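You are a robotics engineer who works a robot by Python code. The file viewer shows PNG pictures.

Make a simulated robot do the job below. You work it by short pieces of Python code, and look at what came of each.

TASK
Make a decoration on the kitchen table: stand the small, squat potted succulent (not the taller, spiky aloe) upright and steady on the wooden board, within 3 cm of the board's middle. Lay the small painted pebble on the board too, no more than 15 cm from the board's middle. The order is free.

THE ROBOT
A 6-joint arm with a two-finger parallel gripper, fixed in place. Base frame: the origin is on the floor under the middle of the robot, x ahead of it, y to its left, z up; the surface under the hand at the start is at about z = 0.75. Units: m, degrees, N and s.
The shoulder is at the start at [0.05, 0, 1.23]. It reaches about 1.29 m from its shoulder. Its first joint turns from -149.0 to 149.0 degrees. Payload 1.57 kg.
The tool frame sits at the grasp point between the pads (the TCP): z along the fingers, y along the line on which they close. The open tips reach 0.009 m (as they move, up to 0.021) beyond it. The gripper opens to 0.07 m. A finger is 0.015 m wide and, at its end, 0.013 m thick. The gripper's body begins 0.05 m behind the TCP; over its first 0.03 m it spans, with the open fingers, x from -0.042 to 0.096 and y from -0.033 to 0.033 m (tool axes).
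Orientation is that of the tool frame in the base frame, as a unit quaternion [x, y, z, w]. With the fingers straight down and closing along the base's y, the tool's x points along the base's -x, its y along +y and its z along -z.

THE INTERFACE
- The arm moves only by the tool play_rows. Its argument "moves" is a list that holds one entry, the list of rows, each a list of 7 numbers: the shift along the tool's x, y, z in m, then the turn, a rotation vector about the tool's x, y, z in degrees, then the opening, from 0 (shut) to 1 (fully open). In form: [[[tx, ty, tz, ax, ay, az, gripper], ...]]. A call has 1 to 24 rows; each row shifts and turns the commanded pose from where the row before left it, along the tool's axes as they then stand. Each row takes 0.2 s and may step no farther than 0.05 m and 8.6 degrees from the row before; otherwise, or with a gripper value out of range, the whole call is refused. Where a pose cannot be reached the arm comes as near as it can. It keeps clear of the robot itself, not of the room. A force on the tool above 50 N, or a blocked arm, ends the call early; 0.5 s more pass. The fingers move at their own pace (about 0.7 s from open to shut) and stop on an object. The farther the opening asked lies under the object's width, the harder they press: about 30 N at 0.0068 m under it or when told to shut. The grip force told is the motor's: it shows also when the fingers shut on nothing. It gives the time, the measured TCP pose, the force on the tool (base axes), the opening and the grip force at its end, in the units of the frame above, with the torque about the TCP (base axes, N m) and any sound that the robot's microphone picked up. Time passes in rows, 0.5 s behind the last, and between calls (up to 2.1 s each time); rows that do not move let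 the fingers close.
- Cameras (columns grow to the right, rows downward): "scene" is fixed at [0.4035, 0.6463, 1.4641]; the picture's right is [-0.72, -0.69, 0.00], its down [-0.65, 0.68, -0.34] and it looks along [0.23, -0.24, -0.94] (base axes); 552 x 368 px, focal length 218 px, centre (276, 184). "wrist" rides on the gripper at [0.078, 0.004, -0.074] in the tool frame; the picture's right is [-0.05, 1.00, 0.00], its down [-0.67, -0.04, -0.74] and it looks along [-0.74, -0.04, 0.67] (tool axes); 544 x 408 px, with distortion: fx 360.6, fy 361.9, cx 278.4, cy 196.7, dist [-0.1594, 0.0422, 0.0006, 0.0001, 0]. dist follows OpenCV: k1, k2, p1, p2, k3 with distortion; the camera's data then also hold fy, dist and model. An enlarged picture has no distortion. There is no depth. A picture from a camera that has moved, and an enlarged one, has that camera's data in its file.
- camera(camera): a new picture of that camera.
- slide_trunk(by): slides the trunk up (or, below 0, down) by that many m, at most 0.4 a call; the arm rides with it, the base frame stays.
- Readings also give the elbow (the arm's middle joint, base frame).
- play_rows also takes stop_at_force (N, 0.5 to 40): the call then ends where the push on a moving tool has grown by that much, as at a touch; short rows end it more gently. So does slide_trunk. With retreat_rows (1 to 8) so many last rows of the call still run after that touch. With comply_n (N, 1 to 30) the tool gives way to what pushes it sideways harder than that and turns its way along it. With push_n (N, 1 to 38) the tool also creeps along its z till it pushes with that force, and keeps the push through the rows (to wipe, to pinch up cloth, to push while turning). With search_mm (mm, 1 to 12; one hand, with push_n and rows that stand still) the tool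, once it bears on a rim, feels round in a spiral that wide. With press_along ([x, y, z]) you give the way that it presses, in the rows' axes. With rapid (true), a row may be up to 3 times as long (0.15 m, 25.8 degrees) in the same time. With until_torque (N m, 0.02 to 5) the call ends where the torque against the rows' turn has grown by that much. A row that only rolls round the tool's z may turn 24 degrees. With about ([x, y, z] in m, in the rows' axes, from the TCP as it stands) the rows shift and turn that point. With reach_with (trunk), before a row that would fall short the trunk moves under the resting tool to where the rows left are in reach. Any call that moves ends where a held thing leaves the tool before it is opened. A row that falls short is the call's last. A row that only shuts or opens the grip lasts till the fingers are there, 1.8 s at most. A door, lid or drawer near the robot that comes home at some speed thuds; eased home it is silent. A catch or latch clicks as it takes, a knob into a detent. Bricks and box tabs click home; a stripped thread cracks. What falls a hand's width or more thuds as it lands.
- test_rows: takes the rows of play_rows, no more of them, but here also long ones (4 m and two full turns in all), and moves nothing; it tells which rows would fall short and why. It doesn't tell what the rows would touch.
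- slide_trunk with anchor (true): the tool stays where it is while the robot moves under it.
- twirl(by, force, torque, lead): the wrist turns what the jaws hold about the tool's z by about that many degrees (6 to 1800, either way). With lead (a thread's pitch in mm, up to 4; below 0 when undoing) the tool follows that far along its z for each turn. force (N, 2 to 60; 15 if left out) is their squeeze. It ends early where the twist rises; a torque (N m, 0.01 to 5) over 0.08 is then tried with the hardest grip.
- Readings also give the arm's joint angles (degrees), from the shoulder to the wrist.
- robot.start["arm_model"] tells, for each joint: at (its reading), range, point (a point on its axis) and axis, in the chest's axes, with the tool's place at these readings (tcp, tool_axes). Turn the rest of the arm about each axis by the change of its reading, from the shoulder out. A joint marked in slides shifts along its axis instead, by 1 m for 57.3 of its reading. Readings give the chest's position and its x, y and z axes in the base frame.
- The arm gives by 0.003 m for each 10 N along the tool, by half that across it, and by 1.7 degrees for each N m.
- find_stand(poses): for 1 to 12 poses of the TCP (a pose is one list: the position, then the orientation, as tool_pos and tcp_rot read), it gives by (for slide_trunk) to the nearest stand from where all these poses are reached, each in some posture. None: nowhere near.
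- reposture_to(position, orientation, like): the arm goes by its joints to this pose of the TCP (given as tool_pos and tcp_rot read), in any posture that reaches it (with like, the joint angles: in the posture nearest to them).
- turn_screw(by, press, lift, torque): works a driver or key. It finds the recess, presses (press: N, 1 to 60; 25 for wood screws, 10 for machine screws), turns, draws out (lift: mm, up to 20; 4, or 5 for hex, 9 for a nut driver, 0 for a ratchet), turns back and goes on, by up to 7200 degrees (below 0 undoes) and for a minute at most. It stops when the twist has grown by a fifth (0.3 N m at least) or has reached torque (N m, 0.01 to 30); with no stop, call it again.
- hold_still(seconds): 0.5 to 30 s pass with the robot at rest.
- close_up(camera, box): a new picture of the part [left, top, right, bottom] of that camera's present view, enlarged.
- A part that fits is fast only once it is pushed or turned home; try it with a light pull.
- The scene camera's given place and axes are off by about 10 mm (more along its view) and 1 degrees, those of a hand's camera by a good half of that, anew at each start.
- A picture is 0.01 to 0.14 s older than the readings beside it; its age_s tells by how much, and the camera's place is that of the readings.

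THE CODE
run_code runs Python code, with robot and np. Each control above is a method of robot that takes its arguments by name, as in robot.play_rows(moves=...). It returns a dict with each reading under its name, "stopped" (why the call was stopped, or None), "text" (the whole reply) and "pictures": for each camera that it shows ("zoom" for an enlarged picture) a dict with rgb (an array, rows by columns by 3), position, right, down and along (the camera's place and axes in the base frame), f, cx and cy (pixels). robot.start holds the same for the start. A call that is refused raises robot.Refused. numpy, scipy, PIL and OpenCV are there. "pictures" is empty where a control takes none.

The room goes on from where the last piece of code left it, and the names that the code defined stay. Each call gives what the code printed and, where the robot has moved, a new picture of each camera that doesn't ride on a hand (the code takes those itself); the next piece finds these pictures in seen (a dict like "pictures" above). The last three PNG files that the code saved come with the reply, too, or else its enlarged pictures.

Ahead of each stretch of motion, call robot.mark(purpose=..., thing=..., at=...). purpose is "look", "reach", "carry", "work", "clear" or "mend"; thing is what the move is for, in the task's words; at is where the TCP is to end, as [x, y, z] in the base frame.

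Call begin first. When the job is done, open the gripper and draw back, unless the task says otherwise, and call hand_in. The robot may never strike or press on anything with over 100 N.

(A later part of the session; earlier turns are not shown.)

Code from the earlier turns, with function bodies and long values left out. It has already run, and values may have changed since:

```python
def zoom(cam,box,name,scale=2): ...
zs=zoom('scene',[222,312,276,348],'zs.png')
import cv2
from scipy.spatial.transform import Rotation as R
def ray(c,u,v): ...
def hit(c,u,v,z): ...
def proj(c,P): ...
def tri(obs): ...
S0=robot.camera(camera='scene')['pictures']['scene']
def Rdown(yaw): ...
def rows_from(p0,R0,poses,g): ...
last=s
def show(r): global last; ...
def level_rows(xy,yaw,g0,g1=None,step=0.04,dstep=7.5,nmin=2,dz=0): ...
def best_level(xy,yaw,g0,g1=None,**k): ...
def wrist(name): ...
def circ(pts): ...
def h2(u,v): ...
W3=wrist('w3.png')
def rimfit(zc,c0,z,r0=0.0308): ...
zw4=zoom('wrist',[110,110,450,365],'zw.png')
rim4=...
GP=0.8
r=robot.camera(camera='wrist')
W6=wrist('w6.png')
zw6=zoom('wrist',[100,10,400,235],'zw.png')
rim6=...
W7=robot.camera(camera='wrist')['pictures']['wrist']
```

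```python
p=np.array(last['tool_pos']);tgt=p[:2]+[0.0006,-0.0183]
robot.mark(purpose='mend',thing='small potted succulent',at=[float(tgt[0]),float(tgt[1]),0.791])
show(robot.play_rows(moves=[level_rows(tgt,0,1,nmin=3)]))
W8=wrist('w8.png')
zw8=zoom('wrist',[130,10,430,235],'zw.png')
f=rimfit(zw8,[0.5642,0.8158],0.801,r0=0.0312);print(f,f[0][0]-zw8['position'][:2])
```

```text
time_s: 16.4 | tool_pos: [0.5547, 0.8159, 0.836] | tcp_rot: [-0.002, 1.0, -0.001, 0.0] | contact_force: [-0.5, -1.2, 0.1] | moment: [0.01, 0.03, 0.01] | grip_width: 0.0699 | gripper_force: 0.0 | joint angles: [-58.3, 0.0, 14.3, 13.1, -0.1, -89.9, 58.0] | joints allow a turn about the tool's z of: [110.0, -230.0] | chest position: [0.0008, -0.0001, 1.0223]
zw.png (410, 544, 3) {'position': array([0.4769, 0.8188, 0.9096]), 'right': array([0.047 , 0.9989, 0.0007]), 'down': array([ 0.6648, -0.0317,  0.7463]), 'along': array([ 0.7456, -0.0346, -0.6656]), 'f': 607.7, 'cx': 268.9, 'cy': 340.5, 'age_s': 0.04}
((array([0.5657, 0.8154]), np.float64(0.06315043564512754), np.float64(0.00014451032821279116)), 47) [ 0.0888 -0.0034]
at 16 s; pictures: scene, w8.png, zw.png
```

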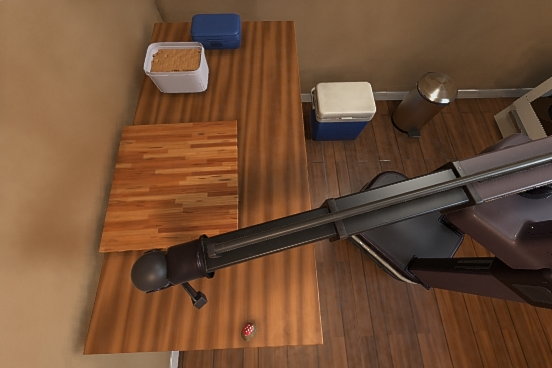

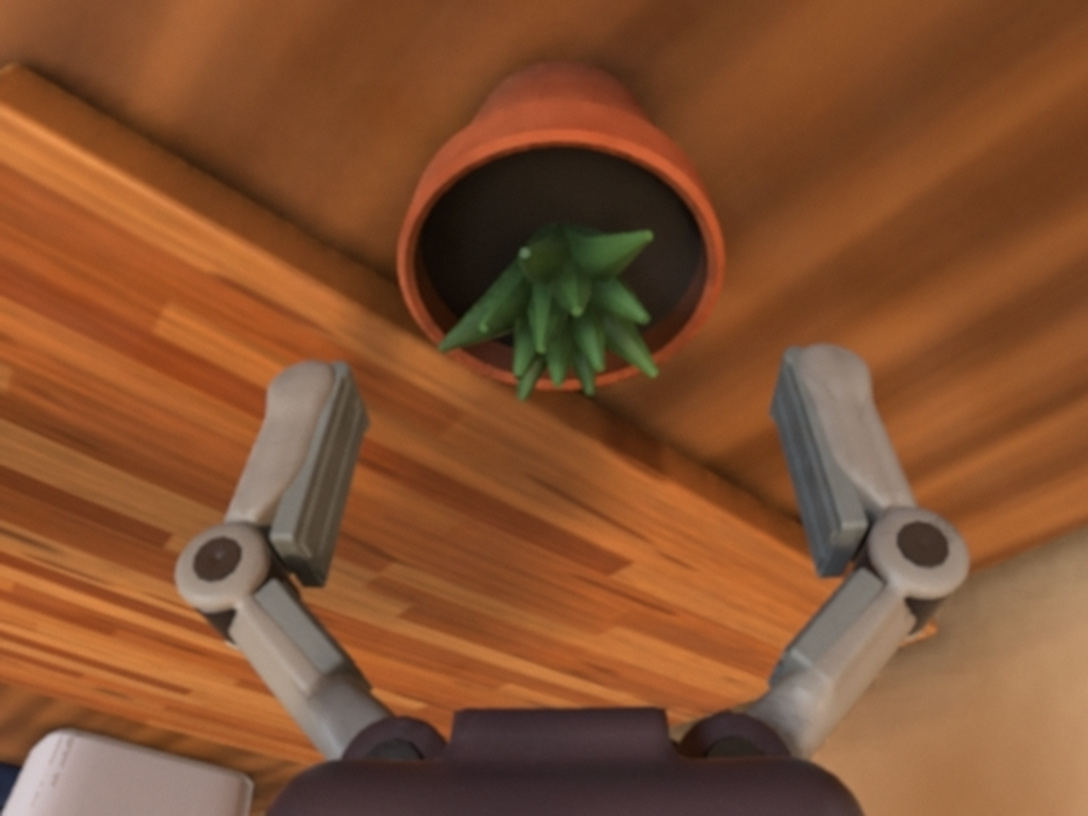

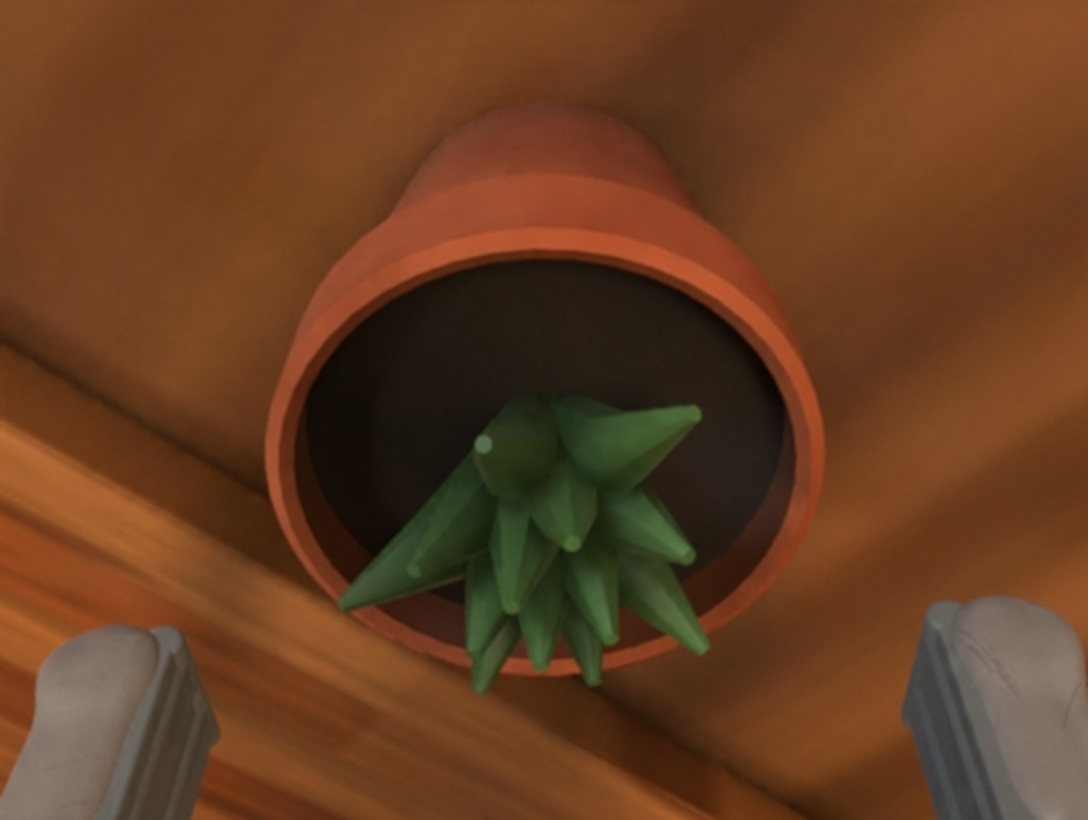

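```python
show(robot.slide_trunk(by=-0.046,stop_at_force=5))
W9=wrist('w9.png')
if last['stopped'] is None and abs(last['tool_pos'][2]-0.790)<0.003:
    show(robot.play_rows(moves=[[[0,0,0,0,0,0,0]]*2]))
    Lg=last;Wg=wrist('wg.png')
```

```text
time_s: 19.7 | tool_pos: [0.5544, 0.8155, 0.7888] | tcp_rot: [-0.002, 1.0, -0.001, 0.0] | contact_force: [1.2, 0.0, 0.5] | moment: [0.03, -0.03, -0.01] | grip_width: 0.0699 | gripper_force: 0.0 | joint angles: [-58.3, 0.0, 14.3, 13.1, -0.1, -89.9, 58.0] | chest position: [-0.0004, 0.0011, 0.9773]
time_s: 20.9 | tool_pos: [0.5551, 0.8142, 0.7911] | tcp_rot: [0.001, 1.0, 0.0, 0.002] | contact_force: [1.5, 1.7, 13.4] | mean force: [0.77, 0.58, 5.98] | moment: [0.01, 0.02, 0.04] | grip_width: 0.0609 | gripper_force: 29.6 | joint angles: [-58.3, 0.0, 14.3, 13.2, -0.1, -89.9, 58.4] | joints allow a turn about the tool's z of: [110.0, -230.0] | chest position: [0.0002, -0.001, 0.9764]
at 21 s; pictures: scene, w9.png, wg.png
```

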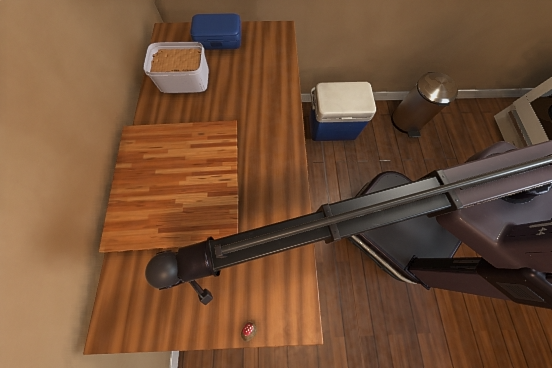

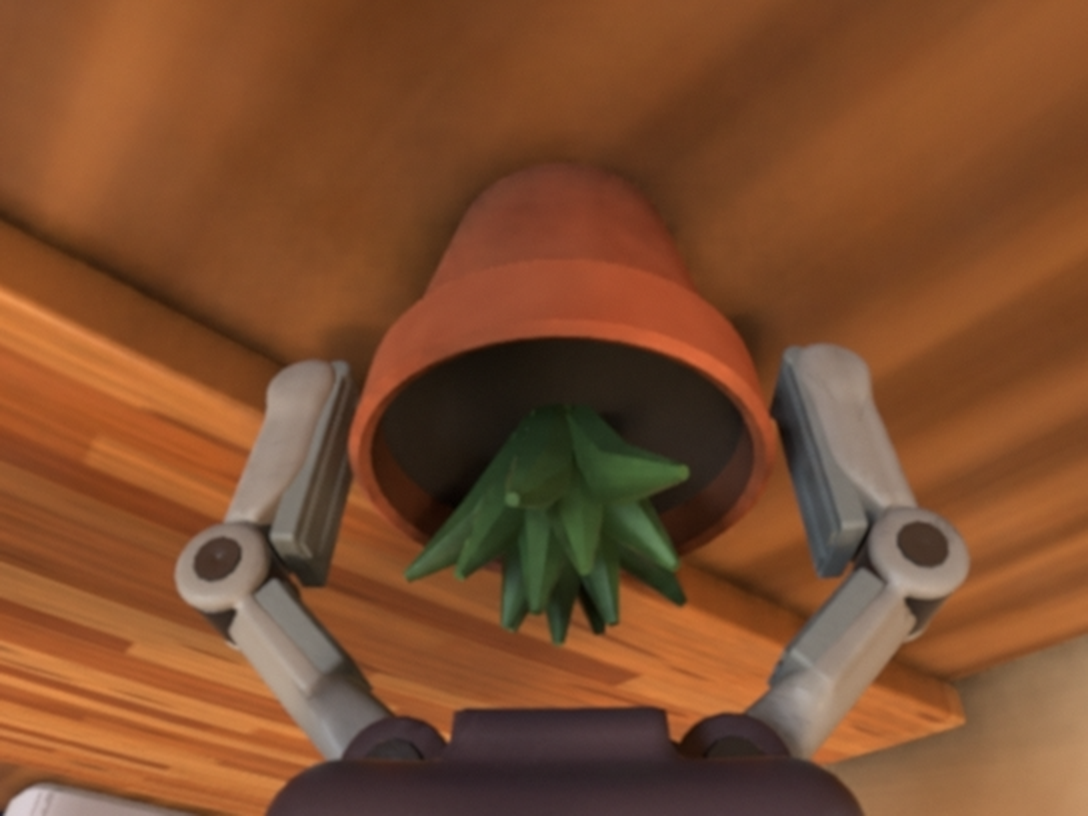

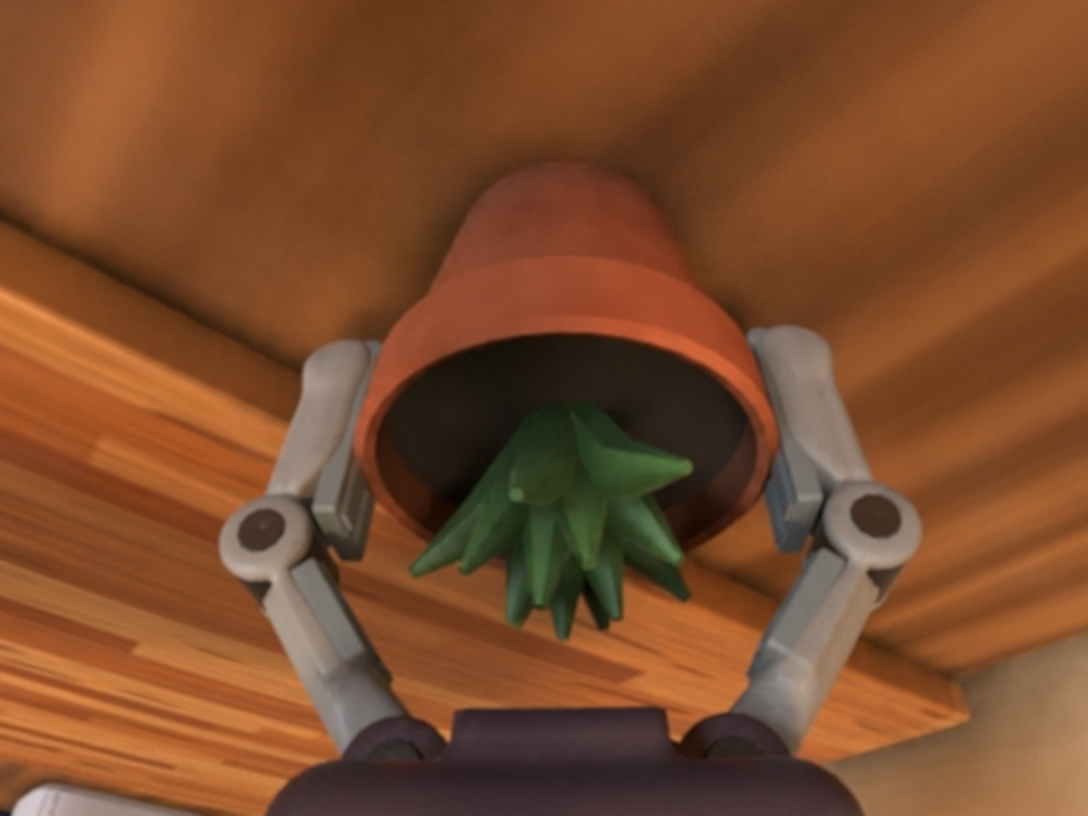

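```python
robot.mark(purpose='carry',thing='small potted succulent',at=[0.829,0.687,0.810])
show(robot.slide_trunk(by=0.042))
W10=wrist('w10.png');L10=last
```

```text
time_s: 22.0 | tool_pos: [0.5543, 0.8149, 0.8322] | tcp_rot: [0.001, 1.0, 0.0, 0.001] | contact_force: [0.4, 0.5, -1.0] | moment: [-0.03, 0.02, -0.01] | grip_width: 0.0609 | gripper_force: 29.8 | joint angles: [-58.3, 0.0, 14.3, 13.1, -0.1, -89.9, 58.4] | chest position: [-0.0006, 0.0012, 1.0204]
at 22 s; pictures: scene, w10.png
```

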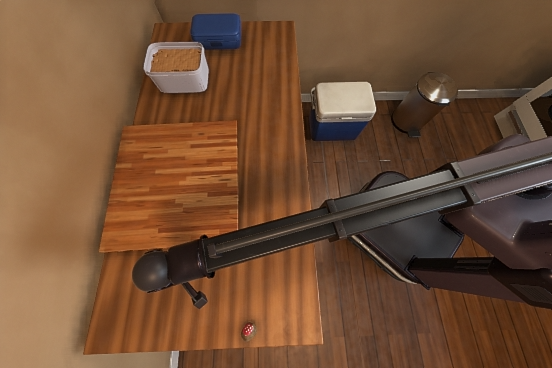

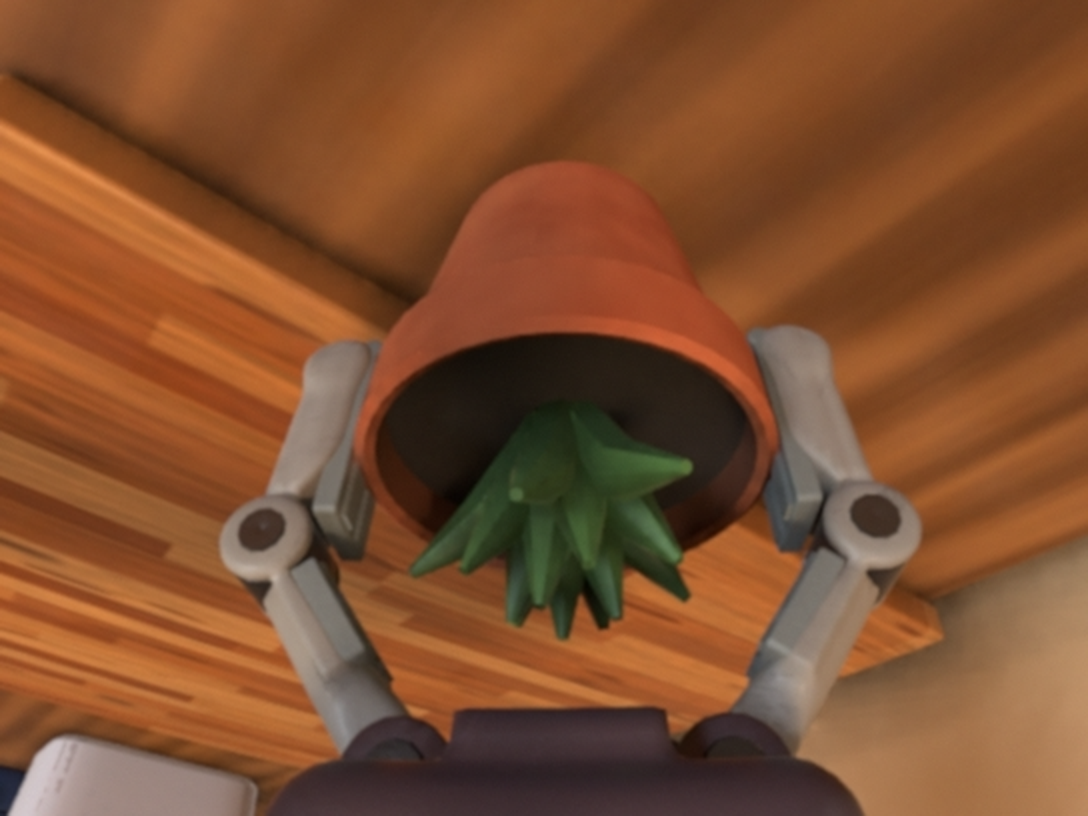

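```python
nrm=np.array([-0.731,0.682])
zt=0.7485
b=np.mean([hit(W10,*h2(u,v),zt)[:2]@nrm for u,v in ((30,85),(400,296))])
zs_=np.arange(0.755,0.79,0.0005)
e=[abs(np.mean([hit(W10,*h2(u,v),z)[:2]@nrm for u,v in ((10,126),(370,330))])-b) for z in zs_]
th=zs_[np.argmin(e)]-zt;print('thickness',th)
print(tri([(S0,298/3,755/3),(W10,*h2(942,635))]),tri([(S0,715/3,729/3),(W3,*h2(0,50))]))
if th<0.027:
    rows=best_level([0.829,0.687],0,0,step=0.035)
    show(robot.play_rows(moves=[rows]))
    W11=wrist('w11.png');L11=last
    zb=zoom('scene',[85,110,295,250],'zb.png')
```

```text
thickness 0.016999999999998794
(array([0.8134, 0.9928, 0.7715]), [0.0014606080577248117, 0.0014606080577246328]) (array([0.5299, 0.6868, 0.7575]), [0.0014030494556936859, 0.0014030494556935638])
dz window -0.0010000000000000035 0.002999999999999993
time_s: 24.1 | tool_pos: [0.7431, 0.7276, 0.833] | tcp_rot: [0.001, 1.0, 0.0, 0.001] | contact_force: [0.0, -0.3, -1.1] | moment: [0.02, 0.04, -0.02] | grip_width: 0.0609 | gripper_force: 29.8 | joint angles: [-46.4, 0.0, 15.5, 14.5, -0.1, -89.9, 46.4] | out of reach, approached as far as the arm can: row 8 (row 8: the arm can't take that pose from this posture; short by 0.011 m and 0.0 degrees) | joints allow a turn about the tool's z of: [120.0, -210.0] | chest position: [-0.0008, 0.0012, 1.0207]
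zb.png (368, 552, 3) {'position': array([0.4035, 0.6463, 1.4641]), 'right': array([-0.7242, -0.6896,  0.    ]), 'down': array([-0.649 ,  0.6815, -0.3381]), 'along': array([ 0.2331, -0.2448, -0.9411]), 'f': 573.0, 'cx': 502.1, 'cy': 194.5, 'age_s': 0.017}
at 24 s; pictures: scene, w11.png, zb.png
```

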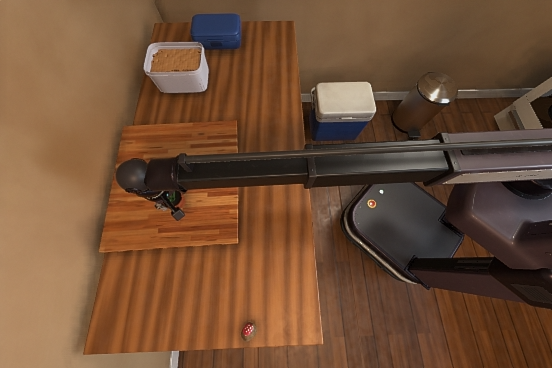

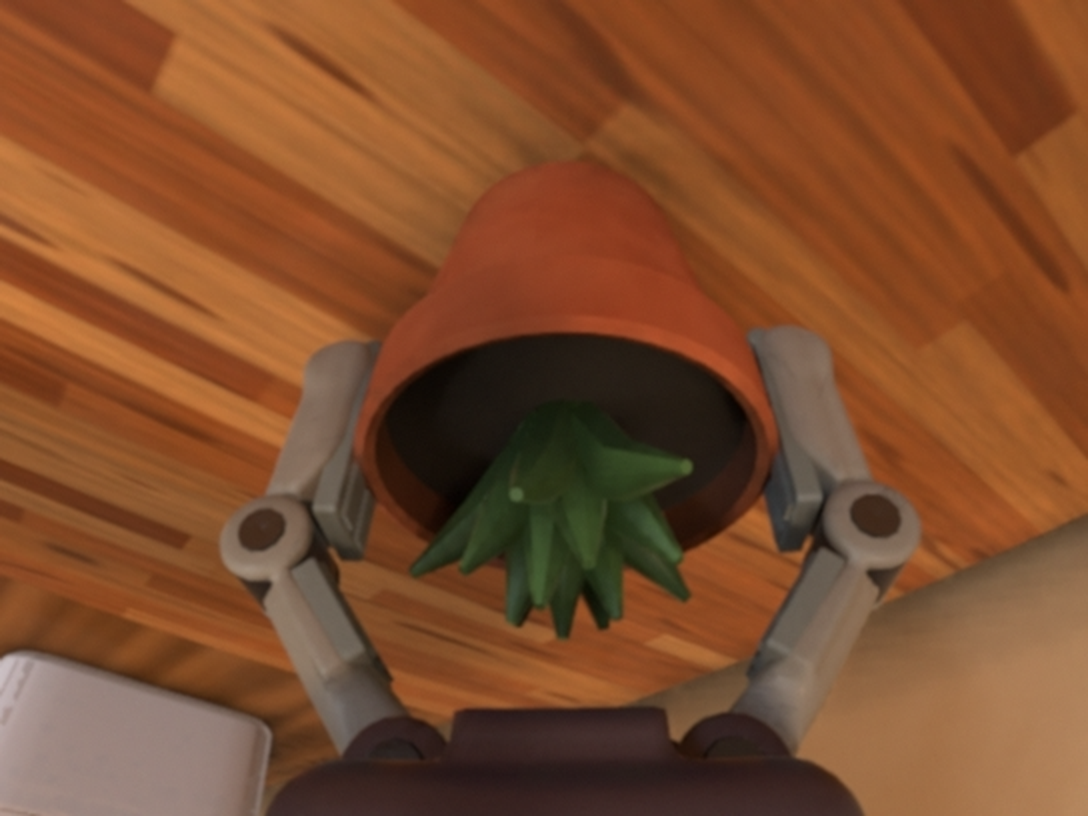

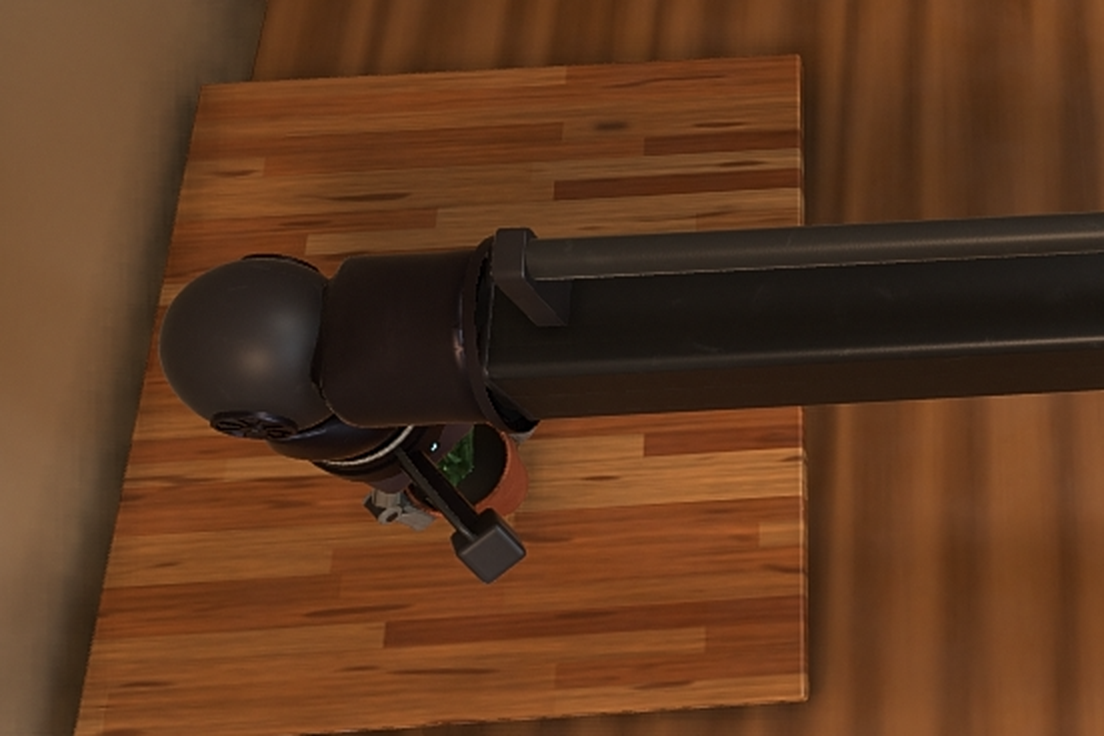

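```python
rows=level_rows([0.829,0.687],0,0,step=0.035)
for off in np.arange(-0.003,0.0031,0.0005):
    rr=[list(x) for x in rows];rr[0][2]-=off
    print(round(off,4),robot.test_rows(moves=[rr])['text'][:110])
rows=best_level([0.829,0.687],0,0,step=0.035)
show(robot.play_rows(moves=[rows]))
W11=wrist('w11.png');L11=last
zb=zoom('scene',[85,110,295,250],'zb.png')
```

```text
-0.003 every row is in reach
-0.0025 every row is in reach
-0.002 every row is in reach
-0.0015 every row is in reach
-0.001 every row is in reach
-0.0005 every row is in reach
0.0 every row is in reach
0.0005 would fall short: row 2 (row 2: the arm can't take that pose from this posture; short by 0.012 m and 0.0 degre
0.001 would fall short: row 2 (row 2: the arm can't take that pose from this posture; short by 0.035 m and 0.0 degre
0.0015 would fall short: row 1 (row 1: the arm can't take that pose from this posture; short by 0.007 m and 0.0 degre
0.002 would fall short: row 1 (row 1: the arm can't take that pose from this posture; short by 0.007 m and 0.0 degre
0.0025 would fall short: row 1 (row 1: the arm can't take that pose from this posture; short by 0.007 m and 0.0 degre
0.003 would fall short: row 1 (row 1: the arm can't take that pose from this posture; short by 0.008 m and 0.0 degre
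dz window -0.0045000000000000005 0.0004999999999999952
time_s: 25.4 | tool_pos: [0.8289, 0.6887, 0.8335] | tcp_rot: [-0.004, 1.0, 0.001, 0.001] | contact_force: [0.0, 0.0, -0.9] | moment: [-0.01, -0.01, -0.02] | grip_width: 0.0609 | gripper_force: 29.7 | joint angles: [-41.5, 0.0, 16.5, 15.5, 0.0, -89.9, 41.1] | joints allow a turn about the tool's z of: [130.0, -210.0] | chest position: [-0.0006, 0.0012, 1.0207]
zb.png (368, 552, 3) {'position': array([0.4035, 0.6463, 1.4641]), 'right': array([-0.7242, -0.6896,  0.    ]), 'down': array([-0.649 ,  0.6815, -0.3381]), 'along': array([ 0.2331, -0.2448, -0.9411]), 'f': 573.0, 'cx': 502.1, 'cy': 194.5, 'age_s': 0.044}
at 25 s; pictures: scene, w11.png, zb.png
```

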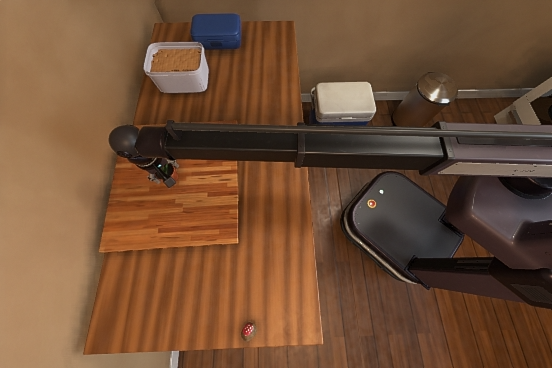

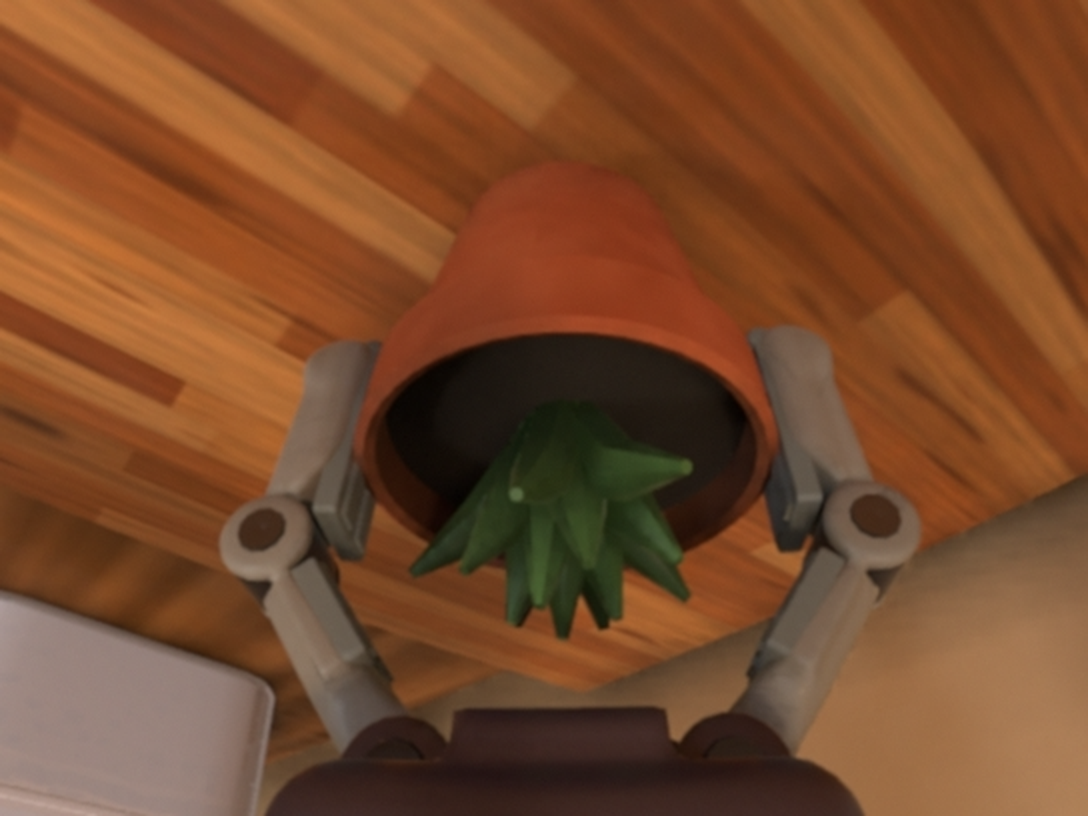

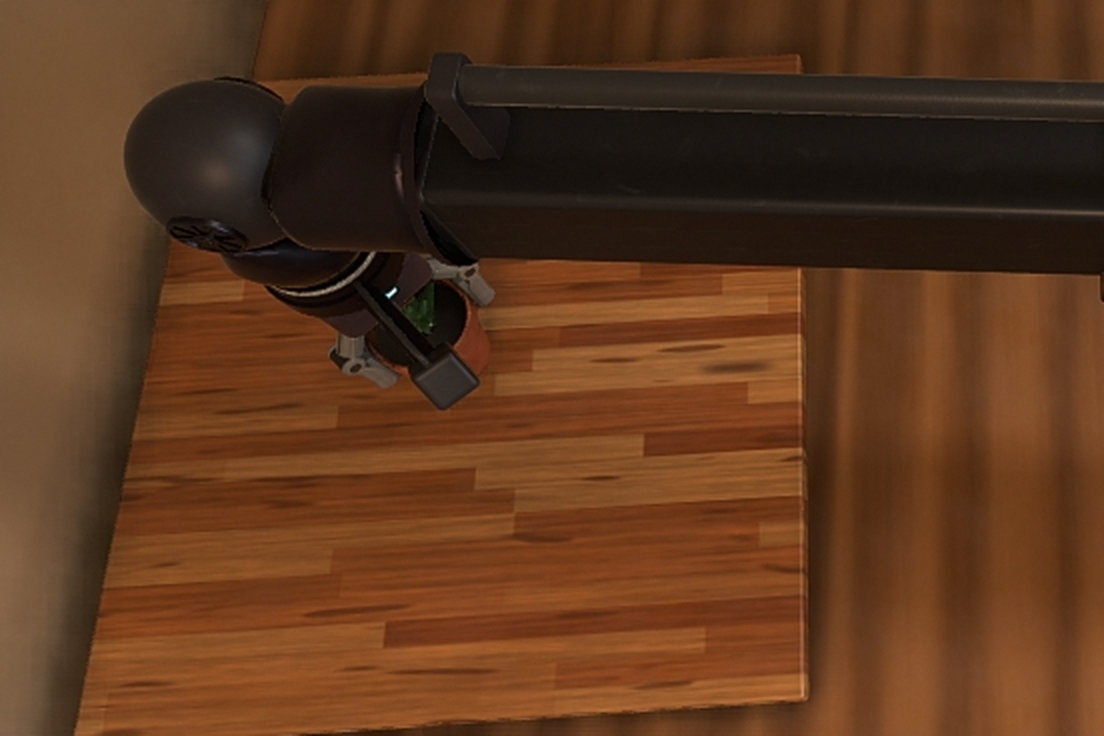

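```python
BC=np.array([hit(S0,u/3-0.33,v/3-0.33,0.768) for u,v in ((710,361),(370,378),(298,755),(713,729))]);MID=BC.mean(0)
est=hit(zb,*h2(437,338),0.824);print(MID,est,np.linalg.norm(est[:2]-MID[:2]))
if np.linalg.norm(est[:2]-MID[:2])<0.012:
    show(robot.slide_trunk(by=-0.030,stop_at_force=3.5));print(last['stopped'])
    W12=wrist('w12.png');L12=last
```

```text
[0.8403 0.6897 0.768 ] [0.8328 0.6921 0.824 ] 0.007865190846956655
time_s: 27.6 | tool_pos: [0.8267, 0.6877, 0.8096] | tcp_rot: [-0.004, 1.0, 0.001, 0.001] | contact_force: [0.8, 1.1, 2.7] | moment: [-0.02, 0.04, -0.02] | grip_width: 0.0609 | gripper_force: 29.3 | joint angles: [-41.5, 0.0, 16.5, 15.5, 0.0, -89.9, 41.1] | chest position: [-0.0003, -0.0001, 0.9961] | stopped: the force on the tool changed by as much as was asked; the commanded pose is now the measured one
the force on the tool changed by as much as was asked; the commanded pose is now the measured one
at 28 s; pictures: scene, w12.png
```

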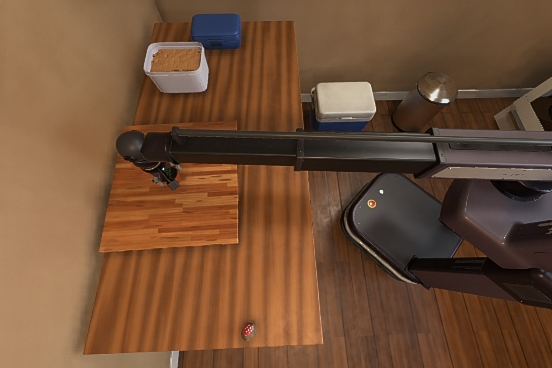

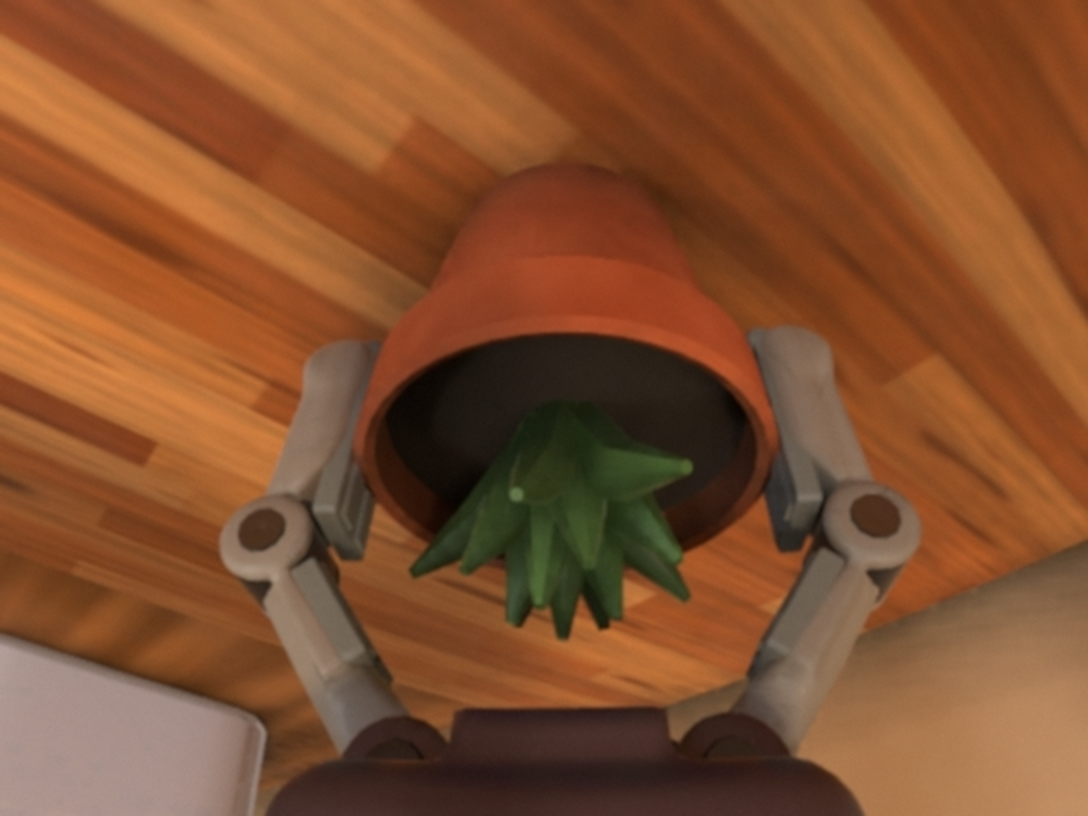

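```python
robot.mark(purpose='clear',thing='small potted succulent',at=[0.828,0.688,0.870])
show(robot.play_rows(moves=[[[0,0,0,0,0,0,1]]]))
W13=wrist('w13.png')
if last['grip_width']>0.068:
    show(robot.slide_trunk(by=0.060))
    W14=wrist('w14.png');L14=last
```

```text
time_s: 28.5 | tool_pos: [0.8266, 0.6877, 0.8094] | tcp_rot: [-0.004, 1.0, 0.001, 0.0] | contact_force: [-0.2, -0.1, 0.1] | mean force: [-0.03, 0.12, 0.8] | moment: [-0.02, 0.01, -0.02] | grip_width: 0.0699 | gripper_force: 0.0 | joint angles: [-41.5, 0.0, 16.5, 15.5, 0.0, -90.0, 41.1] | joints allow a turn about the tool's z of: [130.0, -210.0] | chest position: [-0.0001, 0.0001, 0.9961]
time_s: 29.8 | tool_pos: [0.8279, 0.6894, 0.8699] | tcp_rot: [-0.004, 1.0, 0.001, 0.0] | contact_force: [0.5, 0.8, -0.6] | moment: [0.0, -0.02, -0.02] | grip_width: 0.0699 | gripper_force: 0.0 | joint angles: [-41.5, 0.0, 16.5, 15.5, 0.0, -90.0, 41.1] | chest position: [0.0008, 0.0002, 1.0564]
at 30 s; pictures: scene, w13.png, w14.png
```

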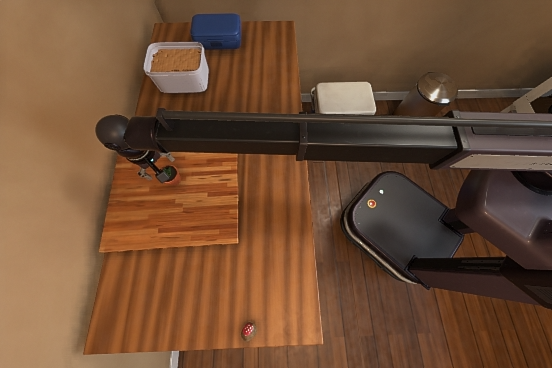

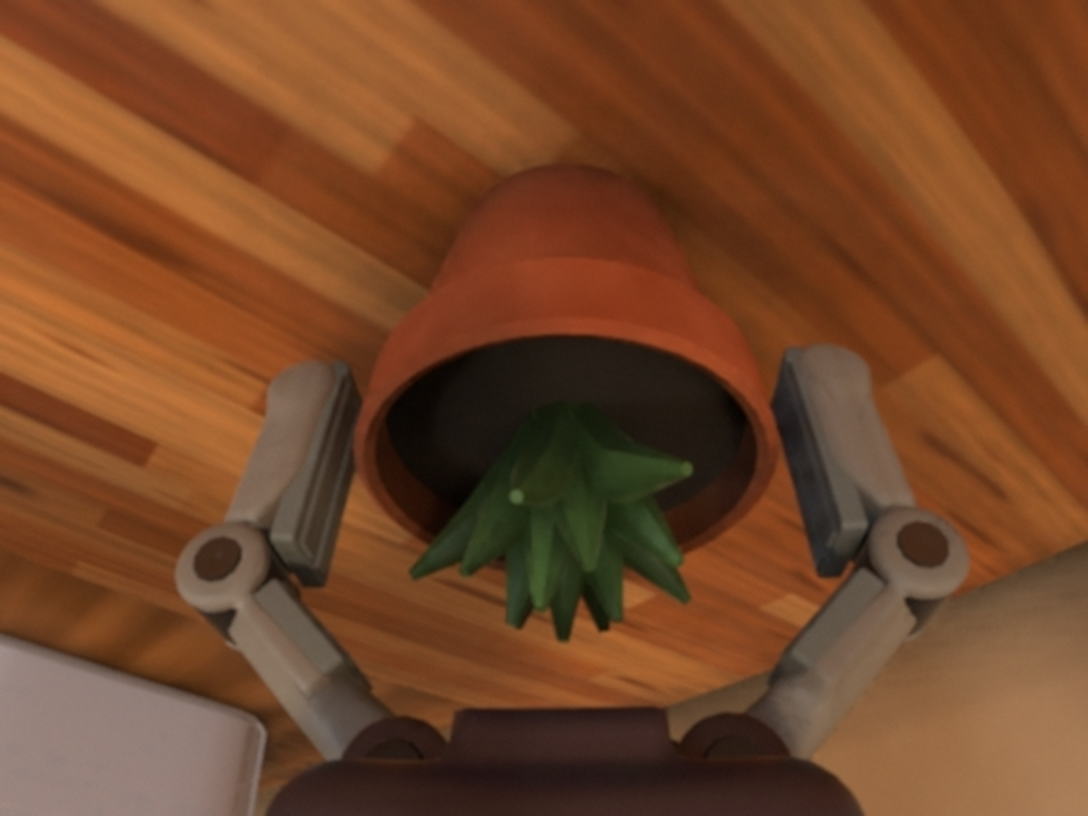

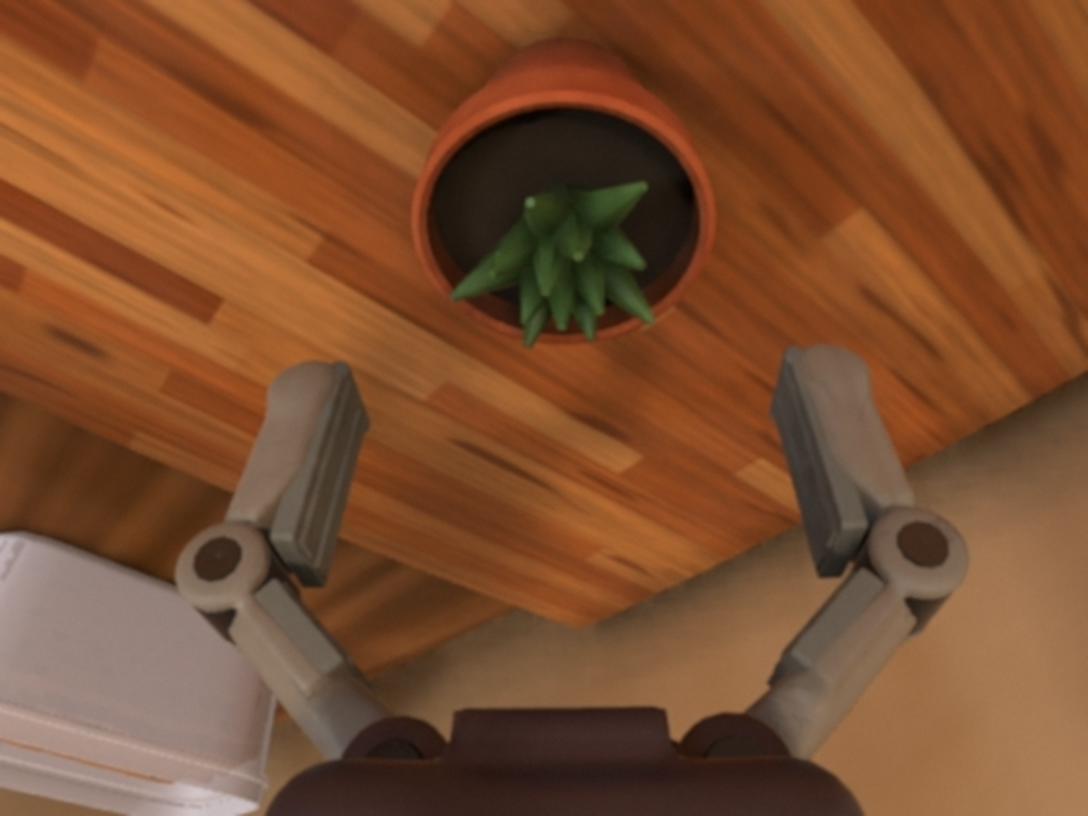

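```python
pe=np.array([hit(zs,*h2(u,v),0.762) for u,v in [(570,203),(610,217),(650,240),(685,280),(705,330),(710,385),(700,440),(675,485),(640,520),(560,585),(520,608),(490,613),(460,598),(430,560),(400,515),(387,470),(392,420),(410,370),(470,275),(520,220)]])[:,:2]
for a in range(0,180,10):
    d=np.array([np.cos(np.radians(a)),np.sin(np.radians(a))]);x=pe@d;print(a,round(x.max()-x.min(),4))
M=cv2.moments((pe*1e4).astype(np.float32));print(M['m10']/M['m00']/1e4,M['m01']/M['m00']/1e4)
rows=level_rows([0.3275,0.831],-62,1,0.85)
for off in np.arange(-0.003,0.0031,0.0005):
    rr=[list(x) for x in rows];rr[0][2]-=off
    print(round(off,4),robot.test_rows(moves=[rr])['text'][:110])
```

```text
0 0.0374
10 0.0374
20 0.0393
30 0.0409
40 0.0423
50 0.0438
60 0.045
70 0.0454
80 0.046
90 0.0462
100 0.0474
110 0.0475
120 0.0479
130 0.0476
140 0.0459
150 0.0434
160 0.0408
170 0.0383
0.333554632557444 0.8281400560057975
-0.003 would fall short: row 1 (row 1: the arm can't take that pose from this posture; short by 0.005 m and 0.0 degre
-0.0025 every row is in reach
-0.002 every row is in reach
-0.0015 every row is in reach
-0.001 every row is in reach
-0.0005 every row is in reach
0.0 every row is in reach
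0.0005 every row is in reach
0.001 would fall short: row 5 (row 5: the arm can't take that pose from this posture; short by 0.04 m and 5.0 degree
0.0015 would fall short: row 3 (row 3: the arm can't take that pose from this posture; short by 0.012 m and 1.0 degre
0.002 would fall short: row 2 (row 2: the arm can't take that pose from this posture; short by 0.011 m and 1.0 degre
0.0025 would fall short: row 1 (row 1: the arm can't take that pose from this posture; short by 0.005 m and 0.0 degre
0.003 would fall short: row 1 (row 1: the arm can't take that pose from this posture; short by 0.006 m and 1.0 degre
at 30 s; pictures: scene
```

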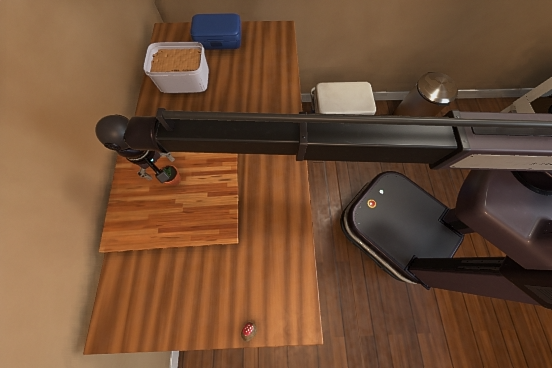

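```python
robot.mark(purpose='reach',thing='small painted pebble',at=[0.327,0.830,0.773])
q=Rdown(98).as_quat()
show(robot.reposture_to(position=[0.327,0.830,0.869],orientation=[float(x) for x in q],like=[-71.5,0,12,10.7,0,-90,-26.5]))
if np.linalg.norm(np.array(last['tool_pos'][:2])-[0.327,0.830])<0.006:
    show(robot.slide_trunk(by=-0.055))
W15=wrist('w15.png');L15=last
zw15=zoom('wrist',[160,20,400,200],'zw.png')
```

```text
time_s: 33.0 | tool_pos: [0.3259, 0.8291, 0.8697] | tcp_rot: [0.754, -0.657, 0.001, 0.002] | contact_force: [-0.2, -0.9, 0.0] | moment: [0.0, -0.01, 0.0] | grip_width: 0.0699 | gripper_force: 0.1 | joint angles: [-71.6, 0.0, 11.8, 10.9, 0.0, -90.2, -26.4] | chest position: [0.0005, -0.0, 1.0564]
time_s: 34.0 | tool_pos: [0.3267, 0.8304, 0.8142] | tcp_rot: [0.754, -0.657, 0.001, 0.002] | contact_force: [-0.4, 0.7, 0.1] | moment: [0.06, 0.02, 0.03] | grip_width: 0.0699 | gripper_force: 0.0 | joint angles: [-71.6, 0.0, 11.8, 10.9, 0.0, -90.2, -26.3] | chest position: [0.0005, 0.0002, 1.0]
zw.png (410, 544, 3) {'position': array([0.3334, 0.7513, 0.8873]), 'right': array([-0.9966, -0.0833,  0.0009]), 'down': array([-0.0551,  0.6673,  0.7427]), 'along': array([-0.0625,  0.7401, -0.6696]), 'f': 771.1, 'cx': 268.1, 'cy': 400.8, 'age_s': 0.017}
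at 34 s; pictures: scene, w15.png, zw.png
```

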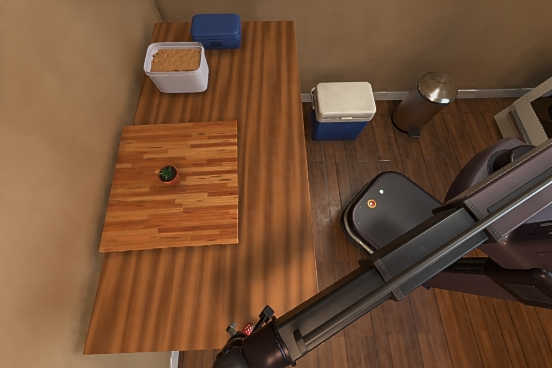

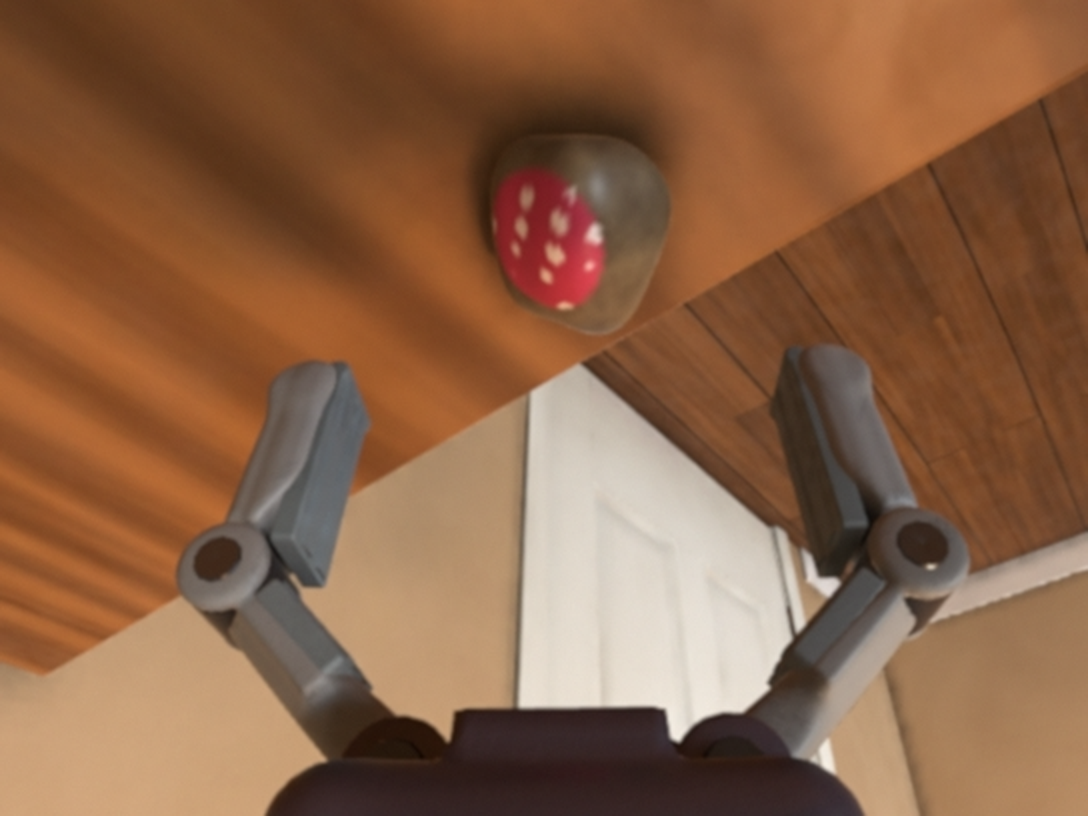

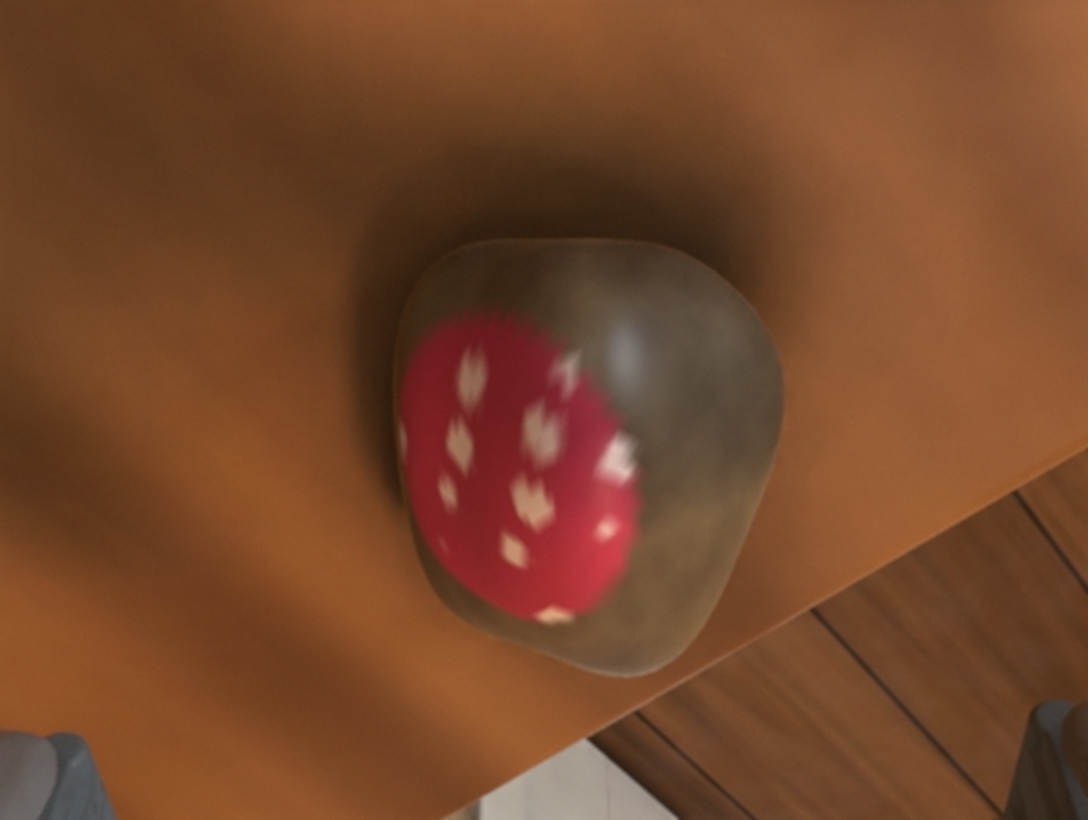

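```python
def gray(W): return cv2.createCLAHE(3,(4,4)).apply(cv2.cvtColor(W['rgb'],cv2.COLOR_RGB2GRAY)).astype(np.float32)
def planez(Wa,Wb,uvs,zr):
    ga,gb=gray(Wa),gray(Wb);out=[]
    rays=[ray(Wa,u,v) for u,v in uvs];o=rays[0][0];D=np.array([d for _,d in rays])
    va=np.array([ga[int(v),int(u)] for u,v in uvs])
    for z in zr:
        X=o+D*((z-o[2])/D[:,2])[:,None];uv=proj(Wb,X).astype(np.float32)
        vb=cv2.remap(gb,uv[None,:,0].copy(),uv[None,:,1].copy(),cv2.INTER_LINEAR,borderMode=cv2.BORDER_REPLICATE)[0];out.append(np.corrcoef(va,vb)[0,1])
    return zr[np.argmax(out)],max(out)
uvs=[(u,v) for u in list(range(10,120,3))+list(range(445,535,3)) for v in range(110,240,3)]
print('board',planez(W13,W14,uvs,np.arange(0.755,0.785,0.0005)))
p=np.array(L15['tool_pos']);Rc=R.from_quat(L15['tcp_rot'])
out=[(470,243),(560,237),(650,242),(720,275),(768,335),(785,400),(770,480),(735,565),(700,630),(665,668),(625,677),(550,655),(470,625),(428,580),(405,490),(394,400),(400,320),(430,268)]
for z in (0.758,0.762,0.766):
    T=Rc.inv().apply(np.array([hit(zw15,*h2(u,v),z) for u,v in out])-p)
    M=cv2.moments((T[:,:2]*1e4).astype(np.float32));print(z,M['m10']/M['m00']/1e4,M['m01']/M['m00']/1e4,T.min(0),T.max(0))
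print(T)
for a,b in (((553,273),(472,378)),((515,314),(459,444)),((578,329),(541,432)),((541,370),(532,502)),((502,401),(514,550)),((486,473),(553,615)),((606,380),(618,457))):
    print(tri([(zs,*h2(*a)),(zw15,*h2(*b))]))
zs2=zoom('scene',[210,298,294,354],'zs.png')
```

```text
board (np.float64(0.7654999999999988), np.float64(0.935861132539426))
0.758 -0.014547261811896547 0.004034452018336855 [-0.0433 -0.0144  0.056 ] [0.0107 0.0237 0.0563]
0.762 -0.011635534643822724 0.00404302354198824 [-0.0395 -0.0138  0.0521] [0.0129 0.0231 0.0523]
0.766 -0.008723806913413472 0.004051595425814834 [-0.0357 -0.0132  0.0481] [0.015  0.0225 0.0483]
[[ 0.0149 -0.0048  0.0483]
 [ 0.015   0.0027  0.0483]
 [ 0.0141  0.0102  0.0483]
 [ 0.0108  0.0162  0.0483]
 [ 0.0049  0.0206  0.0483]
 [-0.0019  0.0225  0.0482]
 [-0.0107  0.0217  0.0482]
 [-0.0209  0.0188  0.0481]
 [-0.0294  0.0155  0.0481]
 [-0.0346  0.0119  0.0481]
 [-0.0357  0.0076  0.0481]
 [-0.0321 -0.0004  0.0481]
 [-0.0274 -0.0085  0.0481]
 [-0.0211 -0.0122  0.0481]
 [-0.0099 -0.0132  0.0481]
 [ 0.0001 -0.0131  0.0482]
 [ 0.0081 -0.0116  0.0482]
 [ 0.0128 -0.0084  0.0482]]
(array([0.3396, 0.812 , 0.7896]), [0.0070054389259836345, 0.007005438925983609])
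(array([0.34  , 0.8189, 0.788 ]), [0.006726329716181885, 0.0067263297161818955])
(array([0.3342, 0.811 , 0.7986]), [0.0062668873092884955, 0.0062668873092884825])
(array([0.3343, 0.8176, 0.7976]), [0.006274769798149842, 0.0062747697981498304])
(array([0.3351, 0.8243, 0.7946]), [0.006319525838830891, 0.006319525838830845])
(array([0.3313, 0.8306, 0.795 ]), [0.005958136620535423, 0.0059581366205354565])
(array([0.3286, 0.8108, 0.8023]), [0.005620310362481235, 0.005620310362481232])
zs.png (368, 552, 3) {'position': array([0.4035, 0.6463, 1.4641]), 'right': array([-0.7242, -0.6896,  0.    ]), 'down': array([-0.649 ,  0.6815, -0.3381]), 'along': array([ 0.2331, -0.2448, -0.9411]), 'f': 1432.4, 'cx': 433.7, 'cy': -749.1, 'age_s': 0.03}
at 34 s; pictures: zs.png
```

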